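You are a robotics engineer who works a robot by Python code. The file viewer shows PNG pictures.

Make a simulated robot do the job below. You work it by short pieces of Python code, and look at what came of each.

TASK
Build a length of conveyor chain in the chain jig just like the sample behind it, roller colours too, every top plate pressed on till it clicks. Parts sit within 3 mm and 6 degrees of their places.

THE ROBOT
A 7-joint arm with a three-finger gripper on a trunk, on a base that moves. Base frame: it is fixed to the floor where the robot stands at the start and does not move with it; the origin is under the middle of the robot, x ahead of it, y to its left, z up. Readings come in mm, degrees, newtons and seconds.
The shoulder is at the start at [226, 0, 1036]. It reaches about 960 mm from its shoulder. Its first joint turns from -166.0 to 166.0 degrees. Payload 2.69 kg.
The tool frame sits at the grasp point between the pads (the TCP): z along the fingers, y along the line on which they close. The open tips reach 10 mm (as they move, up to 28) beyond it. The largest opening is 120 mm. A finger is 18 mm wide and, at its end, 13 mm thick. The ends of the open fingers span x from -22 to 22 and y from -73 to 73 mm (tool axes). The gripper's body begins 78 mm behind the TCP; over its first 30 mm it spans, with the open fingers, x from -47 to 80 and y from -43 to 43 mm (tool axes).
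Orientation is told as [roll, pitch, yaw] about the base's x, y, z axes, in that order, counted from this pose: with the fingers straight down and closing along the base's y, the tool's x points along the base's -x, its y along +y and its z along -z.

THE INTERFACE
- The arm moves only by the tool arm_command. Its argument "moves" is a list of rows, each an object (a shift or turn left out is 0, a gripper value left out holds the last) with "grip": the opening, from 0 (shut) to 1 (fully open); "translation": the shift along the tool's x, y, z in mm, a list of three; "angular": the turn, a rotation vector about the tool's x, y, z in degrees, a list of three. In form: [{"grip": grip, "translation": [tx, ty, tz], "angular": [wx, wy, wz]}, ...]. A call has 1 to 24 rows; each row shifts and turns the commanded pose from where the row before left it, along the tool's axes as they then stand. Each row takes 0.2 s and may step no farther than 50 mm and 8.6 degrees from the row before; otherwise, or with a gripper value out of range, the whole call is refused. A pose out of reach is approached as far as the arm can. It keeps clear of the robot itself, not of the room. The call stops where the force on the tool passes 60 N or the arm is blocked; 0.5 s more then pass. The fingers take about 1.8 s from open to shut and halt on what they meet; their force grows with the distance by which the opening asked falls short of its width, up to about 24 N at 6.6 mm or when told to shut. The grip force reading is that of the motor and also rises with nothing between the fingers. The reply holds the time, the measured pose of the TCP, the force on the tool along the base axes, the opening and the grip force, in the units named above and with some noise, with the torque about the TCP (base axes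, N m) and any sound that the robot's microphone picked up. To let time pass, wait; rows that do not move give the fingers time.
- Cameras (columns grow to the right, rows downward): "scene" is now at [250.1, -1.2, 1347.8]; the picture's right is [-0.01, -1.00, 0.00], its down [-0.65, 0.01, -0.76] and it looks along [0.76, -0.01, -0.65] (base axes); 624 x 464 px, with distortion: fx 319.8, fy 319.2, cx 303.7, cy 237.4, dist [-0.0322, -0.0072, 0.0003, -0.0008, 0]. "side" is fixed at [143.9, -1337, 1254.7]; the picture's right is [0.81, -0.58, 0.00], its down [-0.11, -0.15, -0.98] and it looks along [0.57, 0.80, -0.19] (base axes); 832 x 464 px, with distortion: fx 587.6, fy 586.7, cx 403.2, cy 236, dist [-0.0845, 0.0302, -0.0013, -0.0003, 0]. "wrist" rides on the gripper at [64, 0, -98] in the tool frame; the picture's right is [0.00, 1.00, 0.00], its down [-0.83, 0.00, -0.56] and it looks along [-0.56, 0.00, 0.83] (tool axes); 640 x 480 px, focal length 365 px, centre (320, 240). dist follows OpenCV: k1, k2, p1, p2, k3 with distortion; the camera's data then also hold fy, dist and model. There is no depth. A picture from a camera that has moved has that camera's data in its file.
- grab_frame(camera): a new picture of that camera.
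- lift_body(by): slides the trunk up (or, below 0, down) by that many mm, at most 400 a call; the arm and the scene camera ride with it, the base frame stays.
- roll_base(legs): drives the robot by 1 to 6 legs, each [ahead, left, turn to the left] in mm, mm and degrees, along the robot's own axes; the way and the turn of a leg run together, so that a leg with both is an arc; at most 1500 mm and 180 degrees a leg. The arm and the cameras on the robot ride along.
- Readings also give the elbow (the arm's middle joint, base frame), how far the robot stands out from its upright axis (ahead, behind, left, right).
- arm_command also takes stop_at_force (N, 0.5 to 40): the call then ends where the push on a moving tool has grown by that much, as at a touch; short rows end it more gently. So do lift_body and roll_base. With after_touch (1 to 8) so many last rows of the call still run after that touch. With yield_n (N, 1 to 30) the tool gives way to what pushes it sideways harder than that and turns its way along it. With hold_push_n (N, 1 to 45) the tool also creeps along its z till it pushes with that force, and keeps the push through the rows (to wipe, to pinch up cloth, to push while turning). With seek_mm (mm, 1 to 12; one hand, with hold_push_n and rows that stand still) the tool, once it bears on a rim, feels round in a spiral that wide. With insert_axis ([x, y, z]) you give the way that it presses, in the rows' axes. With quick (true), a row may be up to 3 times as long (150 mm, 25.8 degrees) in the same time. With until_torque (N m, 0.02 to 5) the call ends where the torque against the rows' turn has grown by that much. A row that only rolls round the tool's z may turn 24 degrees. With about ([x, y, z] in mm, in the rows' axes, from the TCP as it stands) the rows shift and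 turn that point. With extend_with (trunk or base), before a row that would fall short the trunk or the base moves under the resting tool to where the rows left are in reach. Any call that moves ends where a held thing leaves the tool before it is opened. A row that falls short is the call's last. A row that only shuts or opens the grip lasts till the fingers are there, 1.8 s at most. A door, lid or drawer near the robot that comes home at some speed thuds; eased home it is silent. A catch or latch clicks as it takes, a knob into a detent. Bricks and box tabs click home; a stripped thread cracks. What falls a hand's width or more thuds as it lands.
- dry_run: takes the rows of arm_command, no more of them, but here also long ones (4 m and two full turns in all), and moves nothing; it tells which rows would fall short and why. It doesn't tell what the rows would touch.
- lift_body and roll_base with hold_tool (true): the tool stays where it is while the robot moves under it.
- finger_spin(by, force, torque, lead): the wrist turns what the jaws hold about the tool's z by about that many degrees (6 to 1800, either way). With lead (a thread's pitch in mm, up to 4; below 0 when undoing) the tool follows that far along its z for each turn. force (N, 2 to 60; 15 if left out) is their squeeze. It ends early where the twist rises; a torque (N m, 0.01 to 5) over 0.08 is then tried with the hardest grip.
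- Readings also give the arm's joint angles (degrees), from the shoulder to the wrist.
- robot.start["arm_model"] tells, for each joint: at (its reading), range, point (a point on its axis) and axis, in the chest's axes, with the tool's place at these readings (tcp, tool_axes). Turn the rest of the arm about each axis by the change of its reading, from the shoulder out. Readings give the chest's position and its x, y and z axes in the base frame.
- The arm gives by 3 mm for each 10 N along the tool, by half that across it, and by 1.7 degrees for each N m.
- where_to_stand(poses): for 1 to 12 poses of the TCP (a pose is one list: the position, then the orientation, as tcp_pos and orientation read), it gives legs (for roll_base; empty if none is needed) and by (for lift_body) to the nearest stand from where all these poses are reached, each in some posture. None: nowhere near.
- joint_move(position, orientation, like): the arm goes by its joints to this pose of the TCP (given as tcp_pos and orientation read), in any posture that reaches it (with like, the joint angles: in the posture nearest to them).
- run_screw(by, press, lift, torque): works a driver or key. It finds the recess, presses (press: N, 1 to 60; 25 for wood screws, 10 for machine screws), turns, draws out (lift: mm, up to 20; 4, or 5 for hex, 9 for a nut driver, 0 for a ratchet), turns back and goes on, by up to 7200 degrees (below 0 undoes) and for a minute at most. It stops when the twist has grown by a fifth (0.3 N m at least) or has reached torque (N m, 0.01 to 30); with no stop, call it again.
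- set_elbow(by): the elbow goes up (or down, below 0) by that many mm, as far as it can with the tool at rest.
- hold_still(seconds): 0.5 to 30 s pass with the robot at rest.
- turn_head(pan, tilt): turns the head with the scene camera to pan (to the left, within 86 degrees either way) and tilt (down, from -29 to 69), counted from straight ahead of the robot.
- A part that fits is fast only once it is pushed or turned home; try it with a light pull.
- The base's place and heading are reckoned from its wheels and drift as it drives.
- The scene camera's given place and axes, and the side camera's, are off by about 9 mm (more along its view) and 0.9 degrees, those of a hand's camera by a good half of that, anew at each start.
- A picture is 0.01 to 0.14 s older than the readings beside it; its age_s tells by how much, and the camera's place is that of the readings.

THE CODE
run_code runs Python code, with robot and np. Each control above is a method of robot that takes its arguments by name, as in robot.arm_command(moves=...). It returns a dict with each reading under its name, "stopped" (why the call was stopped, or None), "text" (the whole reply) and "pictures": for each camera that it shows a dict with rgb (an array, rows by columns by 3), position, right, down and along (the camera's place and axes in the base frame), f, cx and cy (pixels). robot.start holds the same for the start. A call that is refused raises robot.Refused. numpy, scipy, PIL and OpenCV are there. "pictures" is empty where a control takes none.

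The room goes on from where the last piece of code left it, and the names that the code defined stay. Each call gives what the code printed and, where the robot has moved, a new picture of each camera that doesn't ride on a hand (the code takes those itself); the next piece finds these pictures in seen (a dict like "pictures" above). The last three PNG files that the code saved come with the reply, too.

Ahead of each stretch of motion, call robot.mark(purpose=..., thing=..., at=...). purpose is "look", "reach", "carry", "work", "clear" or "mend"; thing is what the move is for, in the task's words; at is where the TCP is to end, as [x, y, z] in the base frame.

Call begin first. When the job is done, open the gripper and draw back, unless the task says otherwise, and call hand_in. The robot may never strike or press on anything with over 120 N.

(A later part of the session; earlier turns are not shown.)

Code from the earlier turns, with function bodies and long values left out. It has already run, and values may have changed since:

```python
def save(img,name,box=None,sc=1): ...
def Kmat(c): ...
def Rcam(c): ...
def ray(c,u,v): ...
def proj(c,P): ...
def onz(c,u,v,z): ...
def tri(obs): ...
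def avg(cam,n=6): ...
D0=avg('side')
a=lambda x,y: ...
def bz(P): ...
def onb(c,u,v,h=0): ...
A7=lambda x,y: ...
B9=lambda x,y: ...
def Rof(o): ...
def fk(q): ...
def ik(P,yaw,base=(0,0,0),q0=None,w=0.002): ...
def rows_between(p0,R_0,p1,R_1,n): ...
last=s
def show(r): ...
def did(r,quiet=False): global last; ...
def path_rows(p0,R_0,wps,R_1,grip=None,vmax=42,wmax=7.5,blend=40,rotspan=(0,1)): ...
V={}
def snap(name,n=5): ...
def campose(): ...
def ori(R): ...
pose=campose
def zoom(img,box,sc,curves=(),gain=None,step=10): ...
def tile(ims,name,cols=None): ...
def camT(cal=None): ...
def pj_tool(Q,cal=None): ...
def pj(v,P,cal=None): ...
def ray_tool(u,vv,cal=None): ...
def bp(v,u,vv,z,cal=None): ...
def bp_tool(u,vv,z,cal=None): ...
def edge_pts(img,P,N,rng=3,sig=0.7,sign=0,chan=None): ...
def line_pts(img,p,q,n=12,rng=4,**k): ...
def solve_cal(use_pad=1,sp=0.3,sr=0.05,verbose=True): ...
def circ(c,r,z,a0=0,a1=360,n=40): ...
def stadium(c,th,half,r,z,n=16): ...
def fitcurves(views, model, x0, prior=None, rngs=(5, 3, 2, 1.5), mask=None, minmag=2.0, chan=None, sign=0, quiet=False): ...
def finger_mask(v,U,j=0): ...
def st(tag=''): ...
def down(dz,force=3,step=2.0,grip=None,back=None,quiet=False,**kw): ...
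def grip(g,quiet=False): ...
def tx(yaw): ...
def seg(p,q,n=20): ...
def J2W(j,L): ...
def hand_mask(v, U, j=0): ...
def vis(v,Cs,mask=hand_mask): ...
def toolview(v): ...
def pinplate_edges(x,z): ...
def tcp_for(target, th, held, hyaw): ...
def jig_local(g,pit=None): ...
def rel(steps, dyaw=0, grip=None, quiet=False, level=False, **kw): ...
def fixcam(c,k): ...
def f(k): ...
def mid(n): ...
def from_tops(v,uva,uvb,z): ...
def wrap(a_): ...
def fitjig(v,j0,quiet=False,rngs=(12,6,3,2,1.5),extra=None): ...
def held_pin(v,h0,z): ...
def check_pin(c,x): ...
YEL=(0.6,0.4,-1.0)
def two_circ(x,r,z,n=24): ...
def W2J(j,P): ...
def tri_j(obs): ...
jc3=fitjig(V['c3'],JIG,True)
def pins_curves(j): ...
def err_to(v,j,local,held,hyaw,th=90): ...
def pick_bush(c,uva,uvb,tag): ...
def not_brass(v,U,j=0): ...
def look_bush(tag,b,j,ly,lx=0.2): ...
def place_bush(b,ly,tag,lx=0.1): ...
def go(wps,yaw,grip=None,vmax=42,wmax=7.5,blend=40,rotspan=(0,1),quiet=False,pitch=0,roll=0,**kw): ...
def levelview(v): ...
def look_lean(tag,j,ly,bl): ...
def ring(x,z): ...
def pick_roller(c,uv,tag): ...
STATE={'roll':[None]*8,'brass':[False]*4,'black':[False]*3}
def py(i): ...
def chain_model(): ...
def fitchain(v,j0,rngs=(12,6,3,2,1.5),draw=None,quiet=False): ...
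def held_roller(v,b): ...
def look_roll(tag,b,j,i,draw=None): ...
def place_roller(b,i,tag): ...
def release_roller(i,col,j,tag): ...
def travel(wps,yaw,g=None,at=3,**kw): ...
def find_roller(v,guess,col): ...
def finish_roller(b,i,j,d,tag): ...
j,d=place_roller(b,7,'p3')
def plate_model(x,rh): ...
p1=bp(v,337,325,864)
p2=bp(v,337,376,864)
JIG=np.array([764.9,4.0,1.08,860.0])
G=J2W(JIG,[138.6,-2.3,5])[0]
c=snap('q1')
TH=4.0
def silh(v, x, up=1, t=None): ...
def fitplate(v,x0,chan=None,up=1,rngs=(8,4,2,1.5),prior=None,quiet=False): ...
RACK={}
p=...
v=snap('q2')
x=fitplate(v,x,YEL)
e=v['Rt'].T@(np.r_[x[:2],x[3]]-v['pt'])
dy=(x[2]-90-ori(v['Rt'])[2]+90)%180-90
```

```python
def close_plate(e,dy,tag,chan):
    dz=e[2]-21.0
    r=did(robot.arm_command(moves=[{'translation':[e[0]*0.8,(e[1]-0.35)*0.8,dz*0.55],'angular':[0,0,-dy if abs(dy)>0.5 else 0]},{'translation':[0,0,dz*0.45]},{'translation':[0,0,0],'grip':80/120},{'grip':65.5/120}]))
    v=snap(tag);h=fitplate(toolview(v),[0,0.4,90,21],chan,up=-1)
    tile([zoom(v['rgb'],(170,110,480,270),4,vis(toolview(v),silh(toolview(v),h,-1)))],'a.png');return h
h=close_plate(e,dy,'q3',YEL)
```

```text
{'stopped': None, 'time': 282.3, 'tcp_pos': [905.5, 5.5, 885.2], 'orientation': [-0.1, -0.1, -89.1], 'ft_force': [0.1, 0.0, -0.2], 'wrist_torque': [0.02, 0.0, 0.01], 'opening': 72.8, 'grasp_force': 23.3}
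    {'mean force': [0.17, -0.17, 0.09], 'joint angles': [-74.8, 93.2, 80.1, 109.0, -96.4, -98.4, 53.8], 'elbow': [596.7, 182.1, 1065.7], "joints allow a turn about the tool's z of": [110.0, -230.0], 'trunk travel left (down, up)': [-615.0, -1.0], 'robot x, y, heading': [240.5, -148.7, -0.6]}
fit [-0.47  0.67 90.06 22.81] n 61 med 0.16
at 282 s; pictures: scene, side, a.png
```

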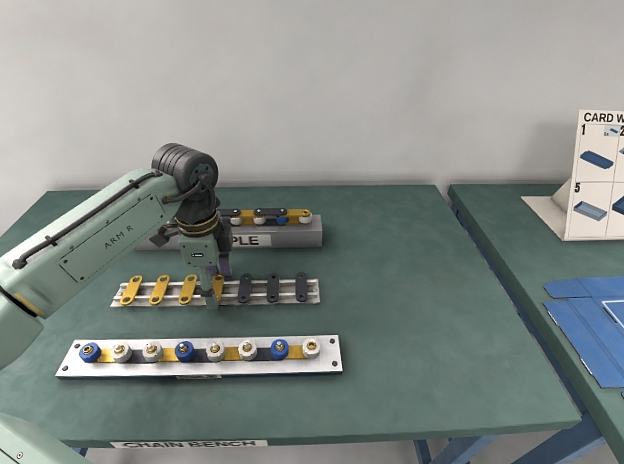

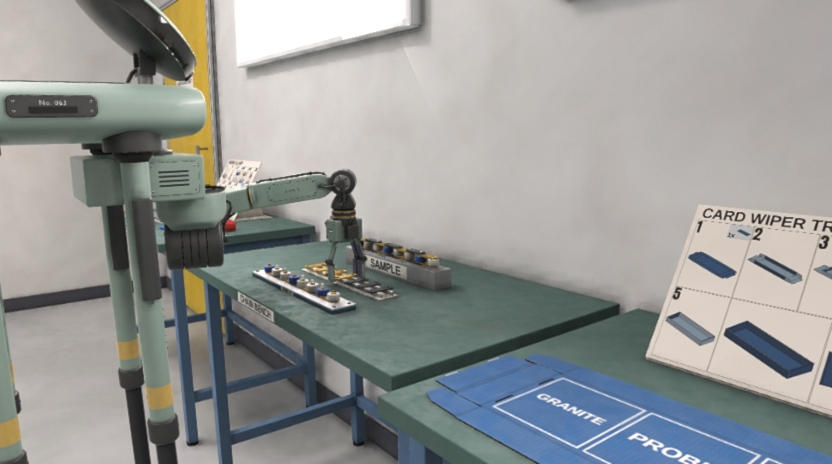

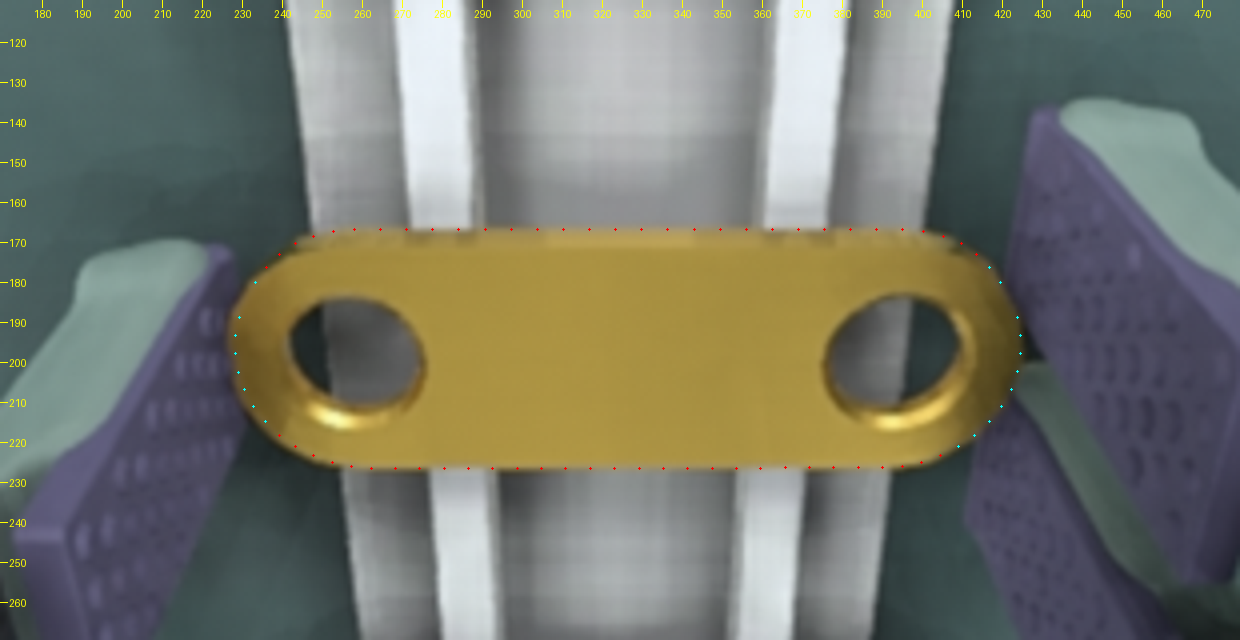

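```python
robot.mark(purpose='carry',thing='first brass top plate onto the right inner link',at=[768,-148,908])
p,R=pose();T=J2W(JIG,[0,py(6.5),0])[0]
travel([[p[0],p[1],940],[T[0],T[1],938]],JIG[2],blend=30,rotspan=(0.2,1));st()
c=snap('q4');tv=toolview(c);print(last['opening'])
def sil2(v,x,half,r,t,up):
    C=stadium(x[:2],x[2],half,r,x[3],20);tg=np.gradient(C[:,:2],axis=0);N=np.c_[tg[:,1],-tg[:,0]]
    o=v['pt']+v['Rt']@camT()[0];near=((o[:2]-C[:,:2])*N).sum(1)>0
    C[near,2]-=up*t;return [C]
t3=toolview(V['q3'])
xx=fitcurves([t3],lambda x:sil2(t3,x,25.4,x[4],x[5],-1),np.r_[h,11.4,3.5],chan=YEL,rngs=(3,2,1.5))
xx2=fitcurves([t3],lambda x:two_circ(x,x[4],x[3]),np.r_[xx[:4],6.7],rngs=(2,1.5),mask=lambda v,U,j:(U[:,1]<203))
tile([zoom(c['rgb'],(0,50,640,270),2.3,[pj_tool(sil2(tv,xx,25.4,xx[4],xx[5],-1)[0])],step=40),zoom(t3['rgb'],(215,155,440,240),6.5,[pj_tool(sil2(tv,xx,25.4,xx[4],xx[5],-1)[0])]+[pj_tool(C) for C in two_circ(xx2,xx2[4],xx2[3])])],'a.png',1)
```

```text
pose [ 767.87 -148.63  936.3 ] [0.32 0.18 1.1 ]
72.8
fit [-0.27  0.39 90.01 22.19 11.36  4.59] n 80 med 0.18
fit [-1.11  0.38 89.87 24.86  6.51] n 24 med 0.18
at 286 s; pictures: scene, side, a.png
```

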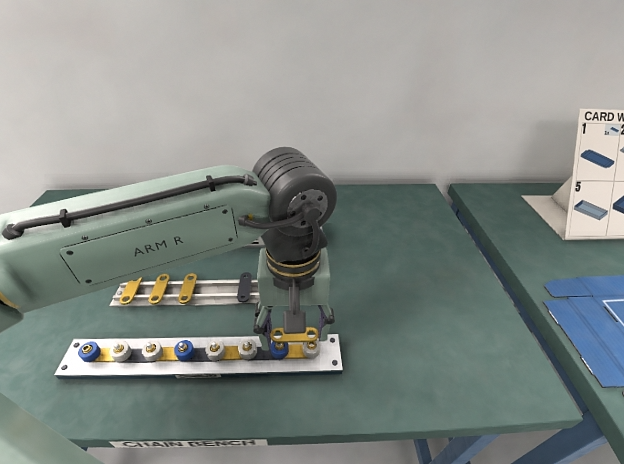

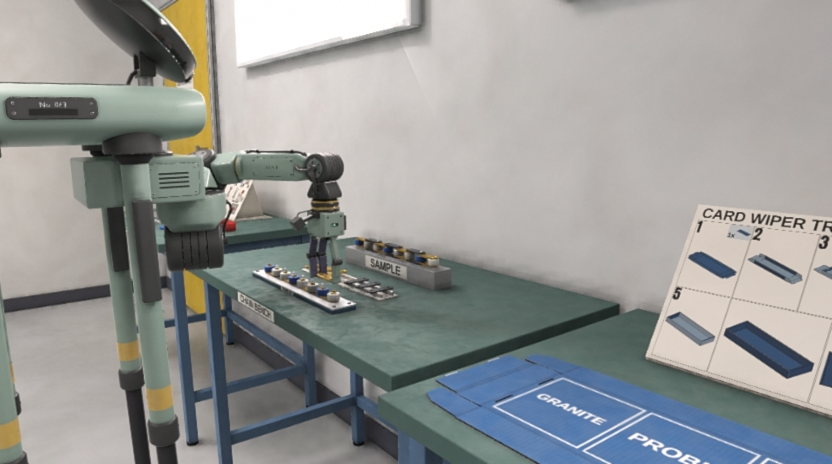

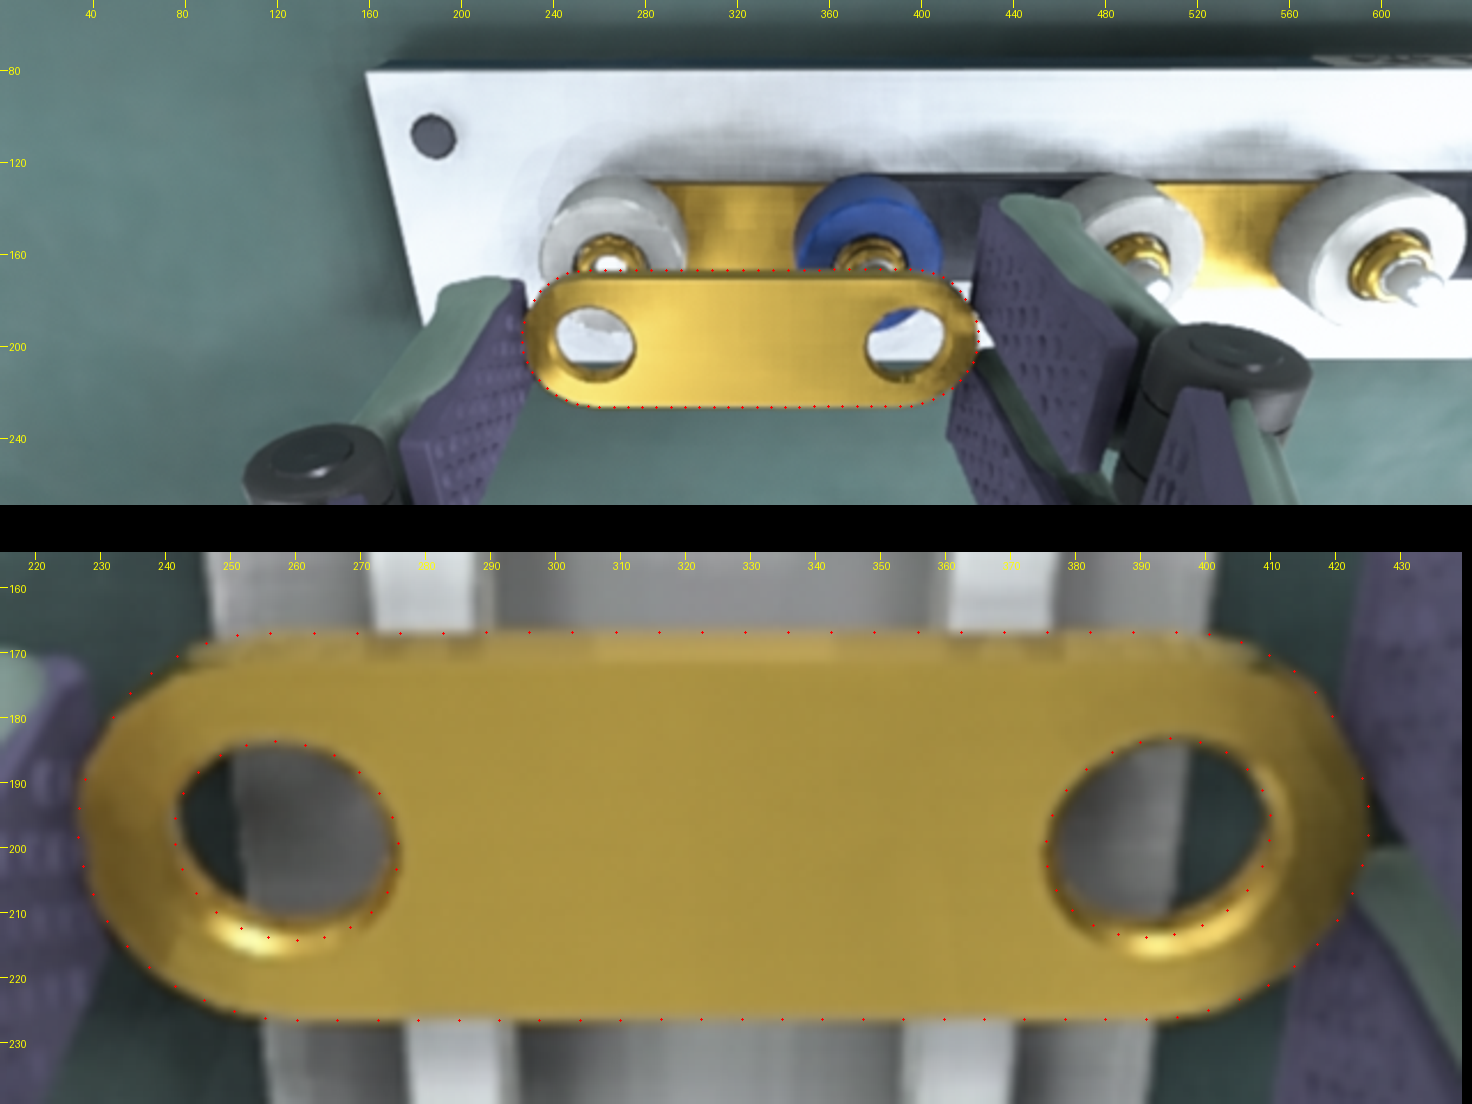

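```python
def silh(v,x,up=1,t=None): return sil2(v,x,25.4,11.38,4.2,up)
def fitplate(v,x0,chan=None,up=1,rngs=(8,4,2,1.5),prior=None,quiet=False,mask=None):
    return fitcurves([v],lambda x:silh(v,x,up),x0,chan=chan,rngs=rngs,mask=mask,prior=prior,quiet=quiet)
def look_plate(tag,h,j,ly,draw=None,lx=0.2):
    v=snap(tag);v['held']=[np.r_[stadium(h,h[2],25.4,12,h[3]),stadium(h,h[2],25.4,12,h[3]+4.2)]]
    j=fitchain(v,j,draw=draw)
    d,dy=err_to(v,j,[lx,ly,0],[h[0],h[1],h[3]+4.2],h[2]);return v,j,d,dy
h=fitplate(t3,xx[:4],YEL,-1,rngs=(2,1.5))
v,j,d,dy=look_plate('q5',h,JIG,py(6.5))
p,R=pose()
r=go([p+[d[0],d[1],d[2]+37],p+[d[0],d[1],d[2]+28]],ori(R)[2]+dy,vmax=6,blend=4,quiet=True,stop_at_force=6)
v,j,d,dy=look_plate('q6',h,j,py(6.5),draw=('a.png',(130,70,560,270),3.3))
```

```text
fit [-0.12  0.36 90.03 22.06] n 80 med 0.2
chain [765.41   3.1    1.08 860.18] sd [0.06 0.05 0.03 0.1 ] n 82 med 0.09
  target-held [  0.59  -1.15 -49.86] dyaw 0.01 tilt [0.32 0.18]
chain [764.87   3.42   1.14 860.25] sd [0.06 0.05 0.03 0.08] n 59 med 0.03
  target-held [  0.52   0.67 -28.29] dyaw 0.05 tilt [-0.07 -0.36]
at 288 s; pictures: scene, side, a.png
```

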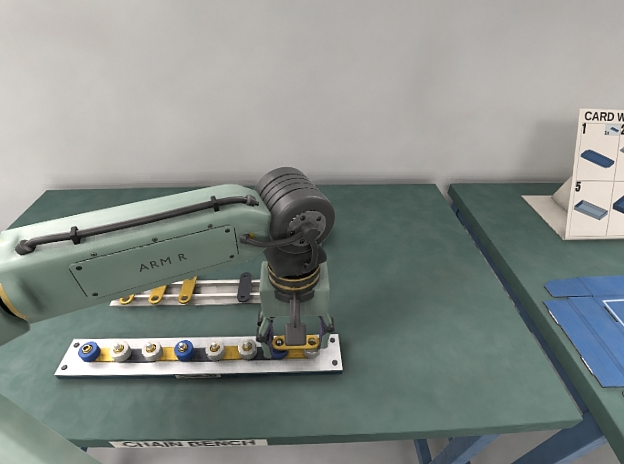

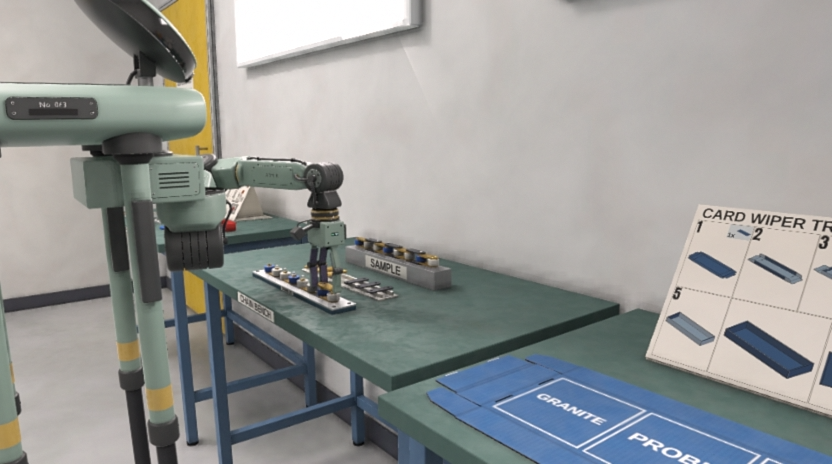

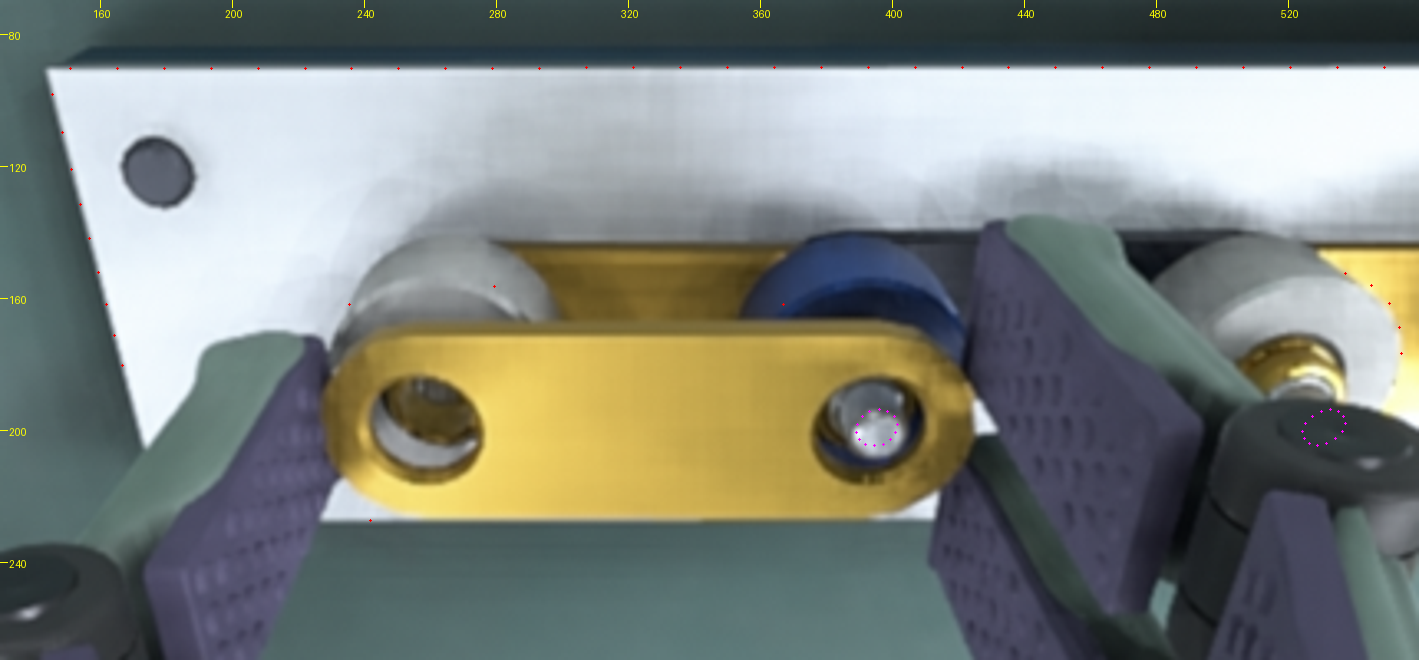

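```python
r=rel([[d[0]*0.8,d[1]*0.8,-0.5],[0,0,-1]]+[[0,0,-1.2]]*9,stop_at_force=8);print([l for l in r['text'].split('\n') if 'sound' in l or 'click' in l])
v,j,d,dy=look_plate('q7',h,j,py(6.5),draw=('a.png',(200,130,460,250),5.5))
print(fitplate(toolview(v),h,YEL,-1,rngs=(2,1.5),mask=lambda v,U,j:U[:,1]>185))
```

```text
{'stopped': "stopped in row 10: the force on the tool changed by as much as was asked; the commanded pose now lies on the row's line, as far along as the tool got", 'time': 290.1, 'tcp_pos': [767.6, -149.2, 909.6], 'orientation': [-0.1, -0.3, 0.8], 'ft_force': [0.6, -0.6, 0.5], 'wrist_torque': [0.08, 0.03, 0.01], 'opening': 72.8, 'grasp_force': 22.9}
    {'joint angles': [-74.7, 105.4, 74.2, 138.7, -111.6, -88.4, -67.0], 'elbow': [591.9, 166.4, 1139.2], "joints allow a turn about the tool's z of": [240.0, -60.0], 'trunk travel left (down, up)': [-613.0, 0.0], 'robot x, y, heading': [240.5, -148.7, -0.6], 'stopped in row 10': "the force on the tool changed by as much as was asked; the commanded pose now lies on the row's line, as far along as the tool got"}
[]
chain [764.66   3.9    1.11 860.9 ] sd [0.07 0.05 0.03 0.08] n 72 med 0.06
  target-held [ -0.26  -0.46 -23.08] dyaw 0.14 tilt [-0.14 -0.3 ]
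fit [-0.18  0.49 89.95 22.38] n 46 med 0.1
[-0.18  0.49 89.95 22.38]
at 290 s; pictures: scene, side, a.png
```

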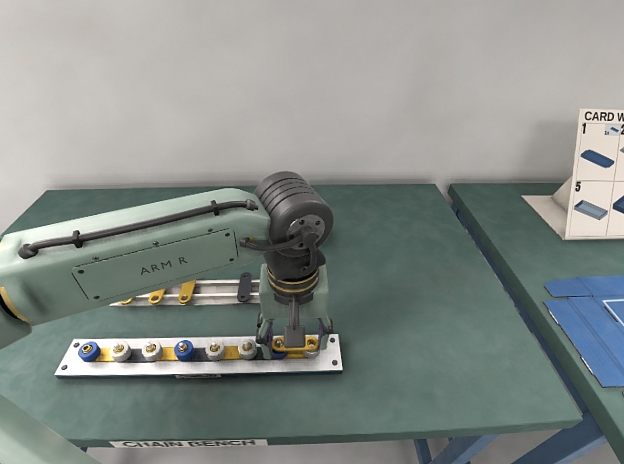

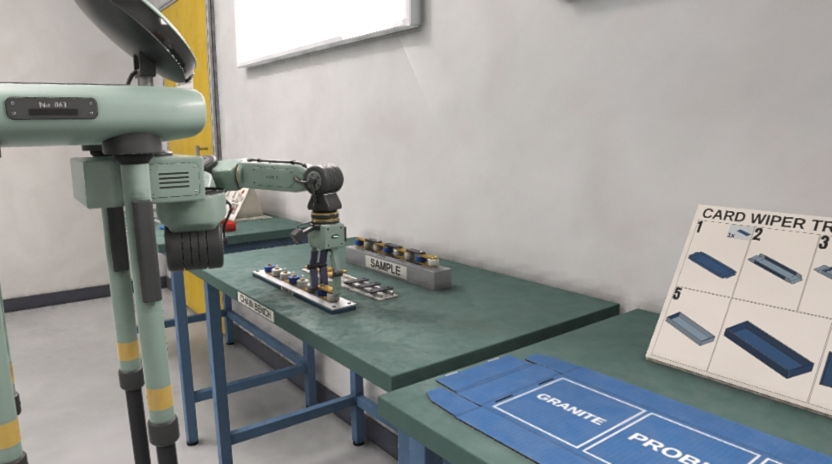

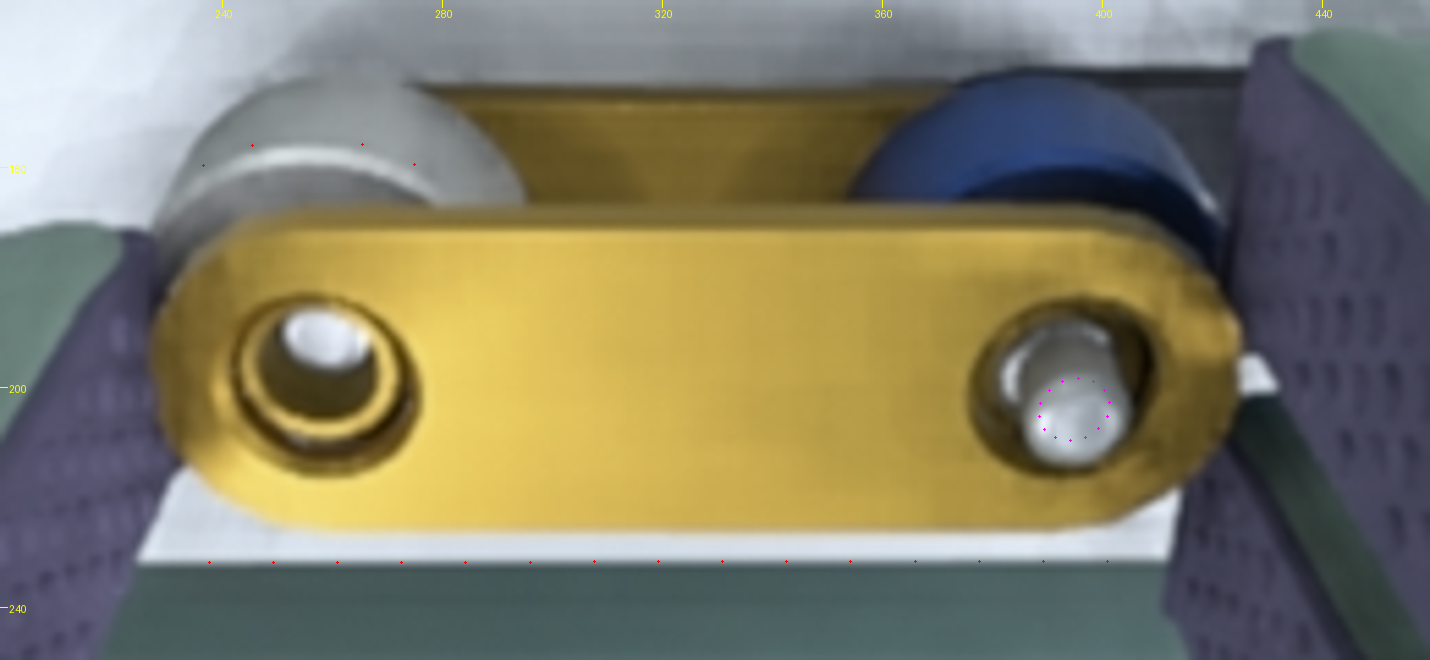

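```python
robot.mark(purpose='work',thing='press the first brass top plate till it clicks',at=[768,-148,906])
r=rel([[0,0,-1.0]]*14,stop_at_force=32);print(r['text'])
v,j,d,dy=look_plate('q8',h,j,py(6.5),draw=('a.png',(200,130,460,250),5.5))
print(fitplate(toolview(v),h,YEL,-1,rngs=(4,2,1.5),mask=lambda v,U,j:U[:,1]>185))
```

```text
{'stopped': "stopped in row 14: the force on the tool changed by as much as was asked; the commanded pose now lies on the row's line, as far along as the tool got", 'time': 293.3, 'tcp_pos': [767.9, -149.3, 909.6], 'orientation': [0.0, -0.4, 0.8], 'ft_force': [0.8, 0.4, 3.6], 'wrist_torque': [0.03, 0.01, -0.03], 'opening': 72.8, 'grasp_force': 22.5}
    {'joint angles': [-74.5, 105.1, 74.1, 138.7, -111.5, -88.6, -67.1], 'elbow': [592.9, 168.7, 1137.0], "joints allow a turn about the tool's z of": [240.0, -60.0], 'trunk travel left (down, up)': [-613.0, 0.0], 'robot x, y, heading': [240.5, -148.7, -0.6], 'stopped in row 14': "the force on the tool changed by as much as was asked; the commanded pose now lies on the row's line, as far along as the tool got"}
time: 293.3
tcp_pos: [767.9, -149.3, 909.6]
orientation: [0.0, -0.4, 0.8]
ft_force: [0.8, 0.4, 3.6]
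wrist_torque: [0.03, 0.01, -0.03]
opening: 72.8
grasp_force: 22.5
joint angles: [-74.5, 105.1, 74.1, 138.7, -111.5, -88.6, -67.1]
elbow: [592.9, 168.7, 1137.0]
joints allow a turn about the tool's z of: [240.0, -60.0]
trunk travel left (down, up): [-613.0, 0.0]
robot x, y, heading: [240.5, -148.7, -0.6]
stands out: [575.0, 306.0, 391.0, 306.0]
chest position: [365.1, -153.1, 1035.5]
chest axes: [[1.0, -0.0064, 0.0003], [0.0064, 1.0, 0.0], [-0.0003, 0.0, 1.0]]
head pan, tilt: [-0.7, 40.9]
stopped in row 14: the force on the tool changed by as much as was asked; the commanded pose now lies on the row's line, as far along as the tool got
chain [764.7    3.95   1.1  860.85] sd [0.07 0.05 0.03 0.07] n 77 med 0.11
  target-held [ -0.55  -0.37 -23.09] dyaw 0.14 tilt [-0.11 -0.36]
fit [-0.19  0.49 89.97 22.41] n 46 med 0.11
[-0.19  0.49 89.97 22.41]
at 293 s; pictures: scene, side, a.png
```

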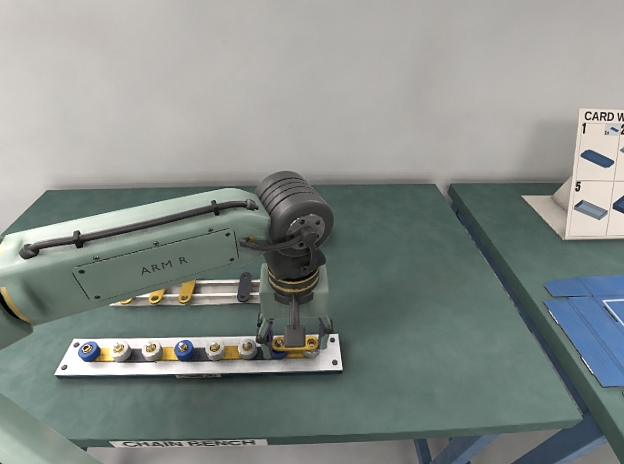

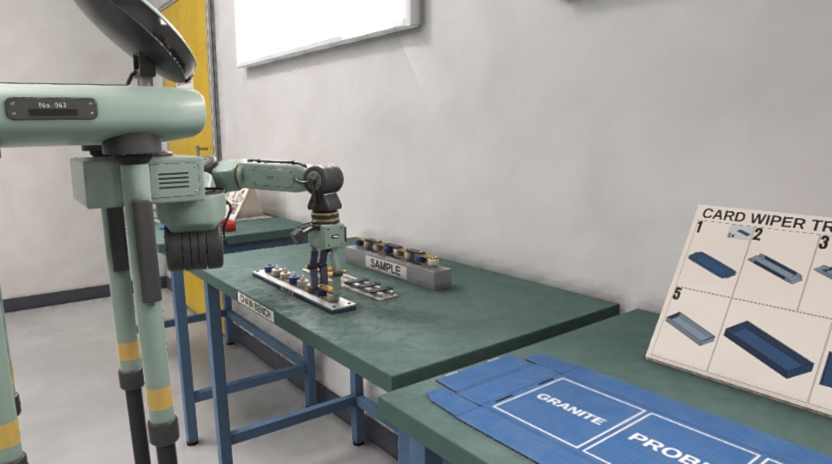

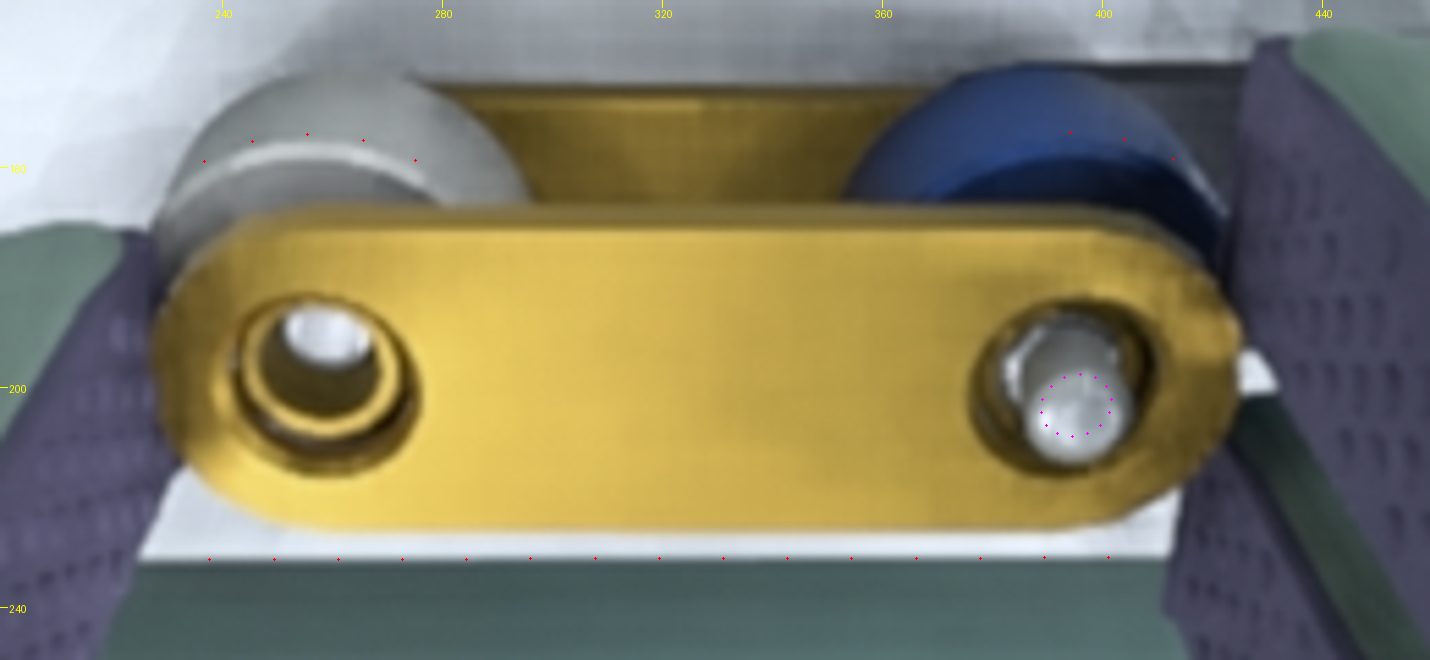

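```python
r=rel([[-0.3,-0.3,-2.0]]+[[0,0,-2.0]]*4+[[0,0,-1.0]]*6+[[0,0,0]]*3);print([l for l in r['text'].split('\n') if 'sound' in l or 'click' in l or 'heard' in l])
v,j,d,dy=look_plate('q9',h,j,py(6.5),draw=('a.png',(200,130,460,250),5.5))
print(fitplate(toolview(v),h,YEL,-1,rngs=(4,2,1.5),mask=lambda v,U,j:U[:,1]>185))
```

```text
{'stopped': None, 'time': 296.2, 'tcp_pos': [767.4, -148.4, 908.2], 'orientation': [0.0, -0.9, 0.8], 'ft_force': [0.5, 0.8, 44.6], 'wrist_torque': [0.08, -0.02, -0.04], 'opening': 72.8, 'grasp_force': 23.5}
    {'mean force': [-0.15, 1.5, 45.6], 'joint angles': [-74.5, 104.8, 74.3, 139.0, -110.6, -88.4, -67.5], 'elbow': [591.5, 168.7, 1138.0], "joints allow a turn about the tool's z of": [240.0, -70.0], 'trunk travel left (down, up)': [-613.0, 0.0], 'robot x, y, heading': [240.5, -148.7, -0.6]}
[]
chain [765.13   3.9    1.11 860.68] sd [0.07 0.05 0.03 0.08] n 74 med 0.09
  target-held [ -0.44  -0.18 -22.53] dyaw 0.1 tilt [-0.02 -1.03]
fit [-0.25  0.55 89.9  22.43] n 46 med 0.09
[-0.25  0.55 89.9  22.43]
at 296 s; pictures: scene, side, a.png
```

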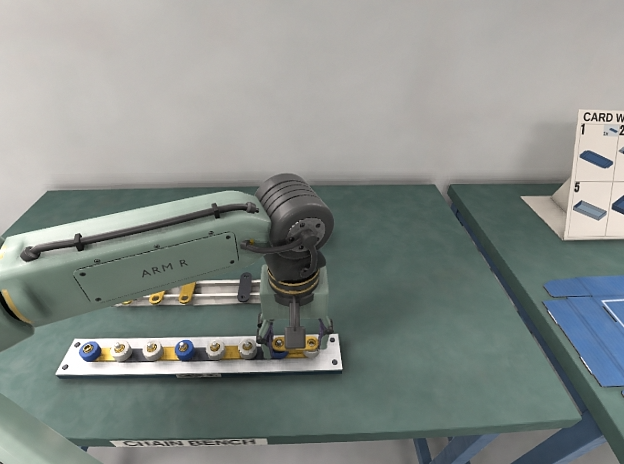

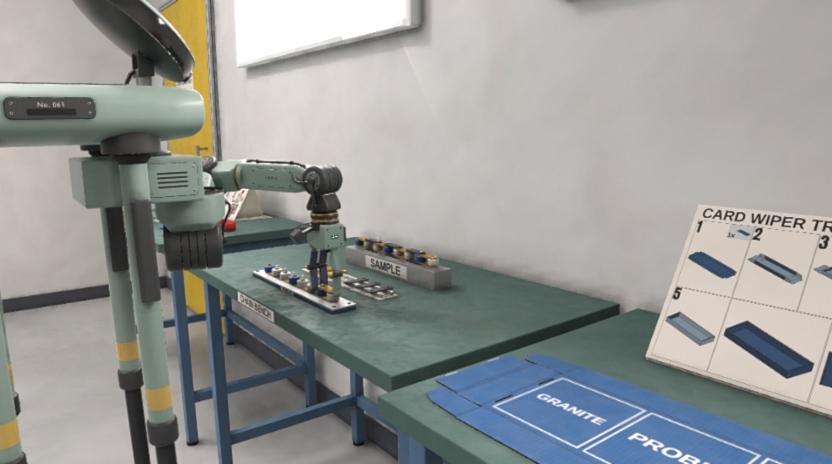

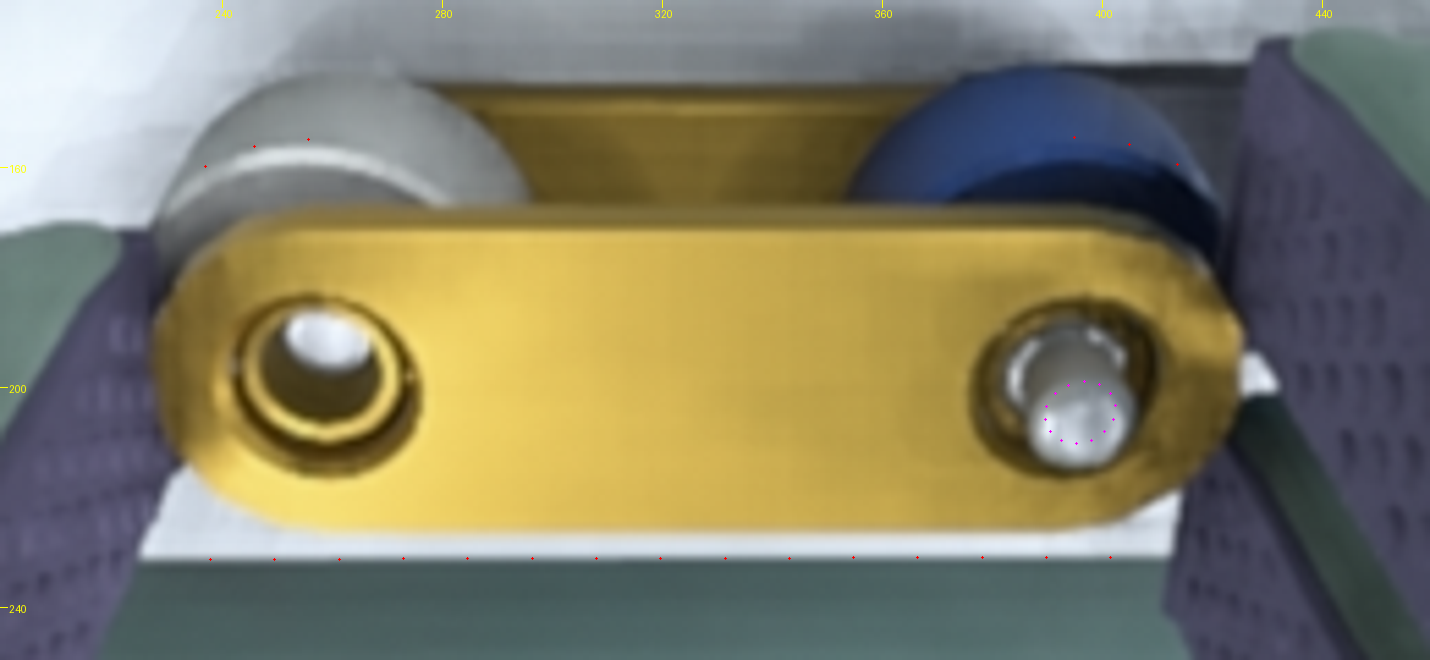

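```python
r=rel([[0,0,5.0],[0,0,5.0],[0,0,4.2],[0,0,0]],quiet=True);print(r['ft_force'])
r=grip(82/120)
v=snap('q10');j=fitchain(v,j)
def seat_height(v,j,ly,z0,chan,draw='a.png'):
    P=J2W(j,[0.2,ly,z0])[0]
    x=fitplate(v,[P[0],P[1],j[2]+90,P[2]],chan,rngs=(4,2,1.5),mask=lambda v,U,k:hand_mask(v,U))
    L=W2J(j,[x[0],x[1],x[3]])[0]-[0,ly,0];print('plate in jig frame',L,'turn',round(x[2]-90-j[2],2))
    if draw: tile([zoom(v['rgb'],(200,120,460,250),5.5,vis(v,silh(v,x)))],draw)
    return L
seat_height(v,j,py(6.5),26,YEL)
```

```text
[0.3, -0.7, 7.1]
{'stopped': None, 'time': 299.1, 'tcp_pos': [768.2, -148.9, 909.7], 'orientation': [-0.1, -0.3, 0.8], 'ft_force': [-0.4, 0.8, -0.4], 'wrist_torque': [0.01, 0.04, -0.01], 'opening': 81.7, 'grasp_force': 0.0}
    {'mean force': [0.07, -0.26, 0.17], 'joint angles': [-74.5, 104.7, 73.9, 138.7, -111.5, -89.0, -67.2], 'elbow': [591.5, 168.7, 1138.0], "joints allow a turn about the tool's z of": [240.0, -60.0], 'trunk travel left (down, up)': [-612.0, 1.0], 'robot x, y, heading': [240.5, -148.7, -0.6]}
chain [765.42   3.72   1.1  860.04] sd [0.07 0.05 0.03 0.08] n 85 med 0.09
fit [ 769.21 -148.61   90.82  884.84] n 72 med 0.19
plate in jig frame [ 0.86  0.02 24.8 ] turn -0.28
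at 299 s; pictures: scene, side, a.png
```

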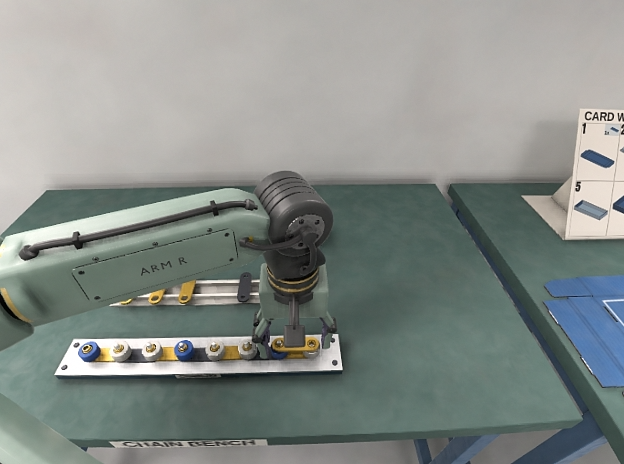

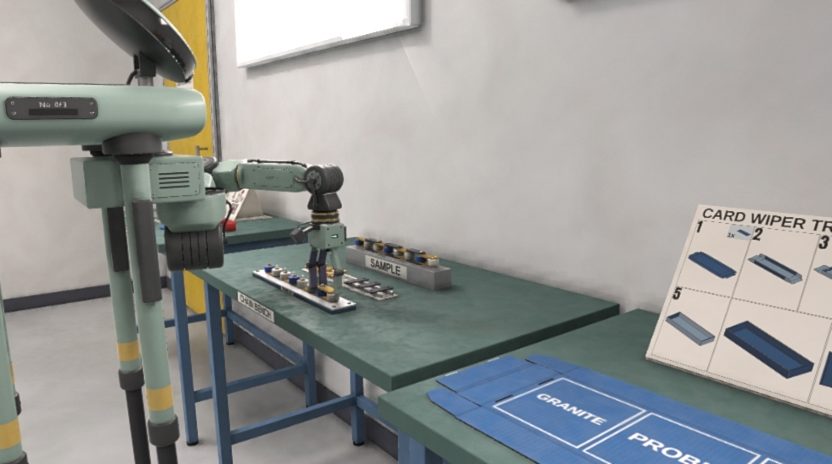

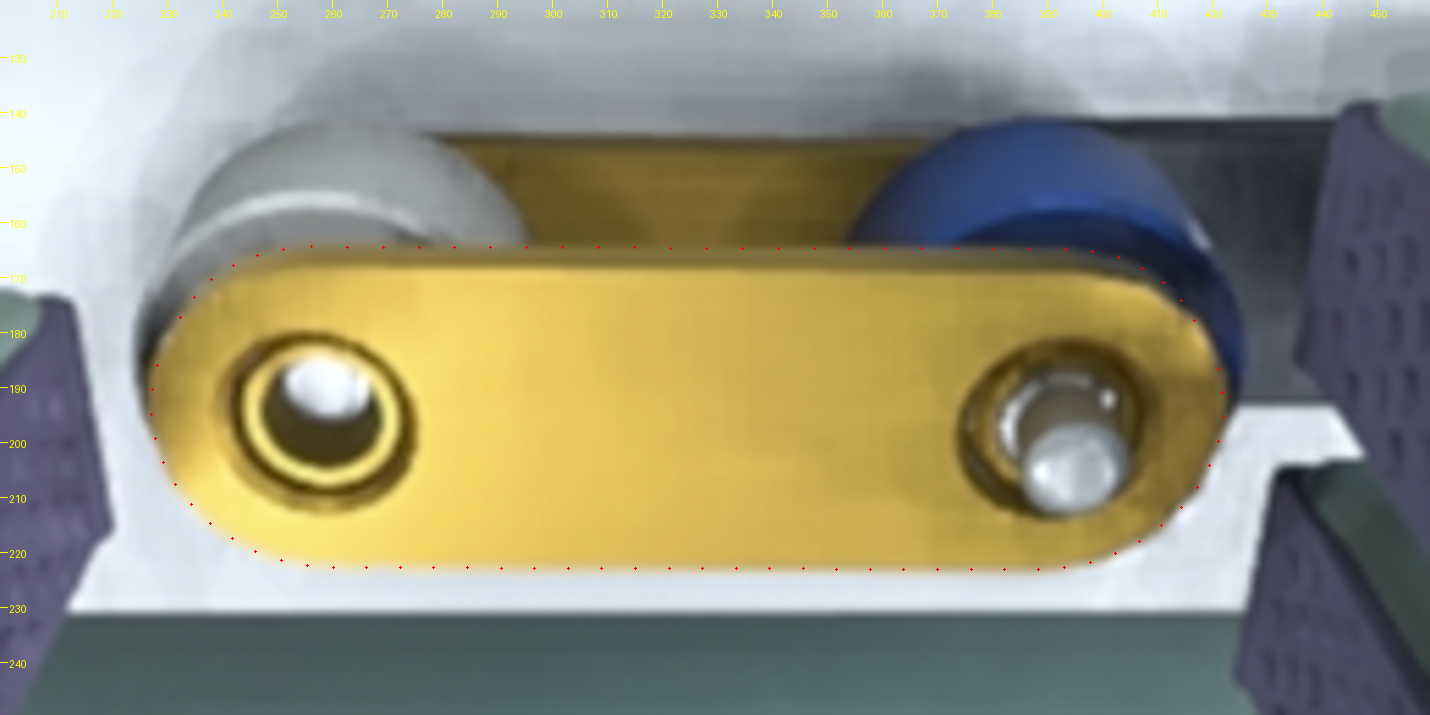

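```python
def sounds(r): return [l for l in r['text'].split('\n') if any(w_ in l.lower() for w_ in('sound','click','heard','thud','micro'))]
def shut_above(rise=18):
    p,R=pose();up=R.T@np.array([0,0,1.0])
    return did(robot.arm_command(moves=[{'translation':(up*rise*0.5).tolist()},{'translation':(up*rise*0.5).tolist()},{'translation':[0,0,0]},{'grip':0.0}]),True)
shut_above();st()
v=snap('q11');j=fitchain(v,j);d=J2W(j,[0.5,py(6.5),24.8])[0]-(v['pt']+v['Rt']@[0,0,29.8]);print(d)
r=rel([[d[0]*0.7,d[1]*0.7,-3]]+[[0,0,(d[2]+4)/3]]*3+[[0,0,-1.2]]*17,stop_at_force=40);print(sounds(r))
v=snap('q12');j=fitchain(v,j);seat_height(v,j,py(6.5),24,YEL)
```

```text
pose [ 767.27 -148.4   926.48] [-0.14 -0.34  1.1 ]
chain [764.09   4.99   1.2  861.55] sd [0.06 0.05 0.02 0.08] n 123 med 0.15
[  0.33   1.11 -10.33]
{'stopped': "stopped in row 20: the force on the tool changed by as much as was asked; the commanded pose now lies on the row's line, as far along as the tool got", 'time': 305.6, 'tcp_pos': [770.5, -149.1, 913.3], 'orientation': [0.0, -0.3, 0.8], 'ft_force': [1.2, 0.3, 4.6], 'wrist_torque': [0.03, 0.0, -0.03], 'opening': 0.0, 'grasp_force': 18.1}
    {'joint angles': [-74.2, 104.4, 73.0, 138.1, -111.9, -90.0, -67.3], 'elbow': [599.3, 168.8, 1136.0], "joints allow a turn about the tool's z of": [240.0, -60.0], 'trunk travel left (down, up)': [-613.0, 0.0], 'robot x, y, heading': [240.5, -148.8, -0.6], 'heard': 'snap', 'stopped in row 20': "the force on the tool changed by as much as was asked; the commanded pose now lies on the row's line, as far along as the tool got"}
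['heard: snap']
chain [765.25   5.14   1.16 859.26] sd [0.06 0.04 0.02 0.07] n 111 med 0.14
fit [ 768.59 -146.65   89.11  884.74] n 38 med 0.32
plate in jig frame [ 0.27  0.58 25.49] turn -2.05
at 306 s; pictures: scene, side, a.png
```

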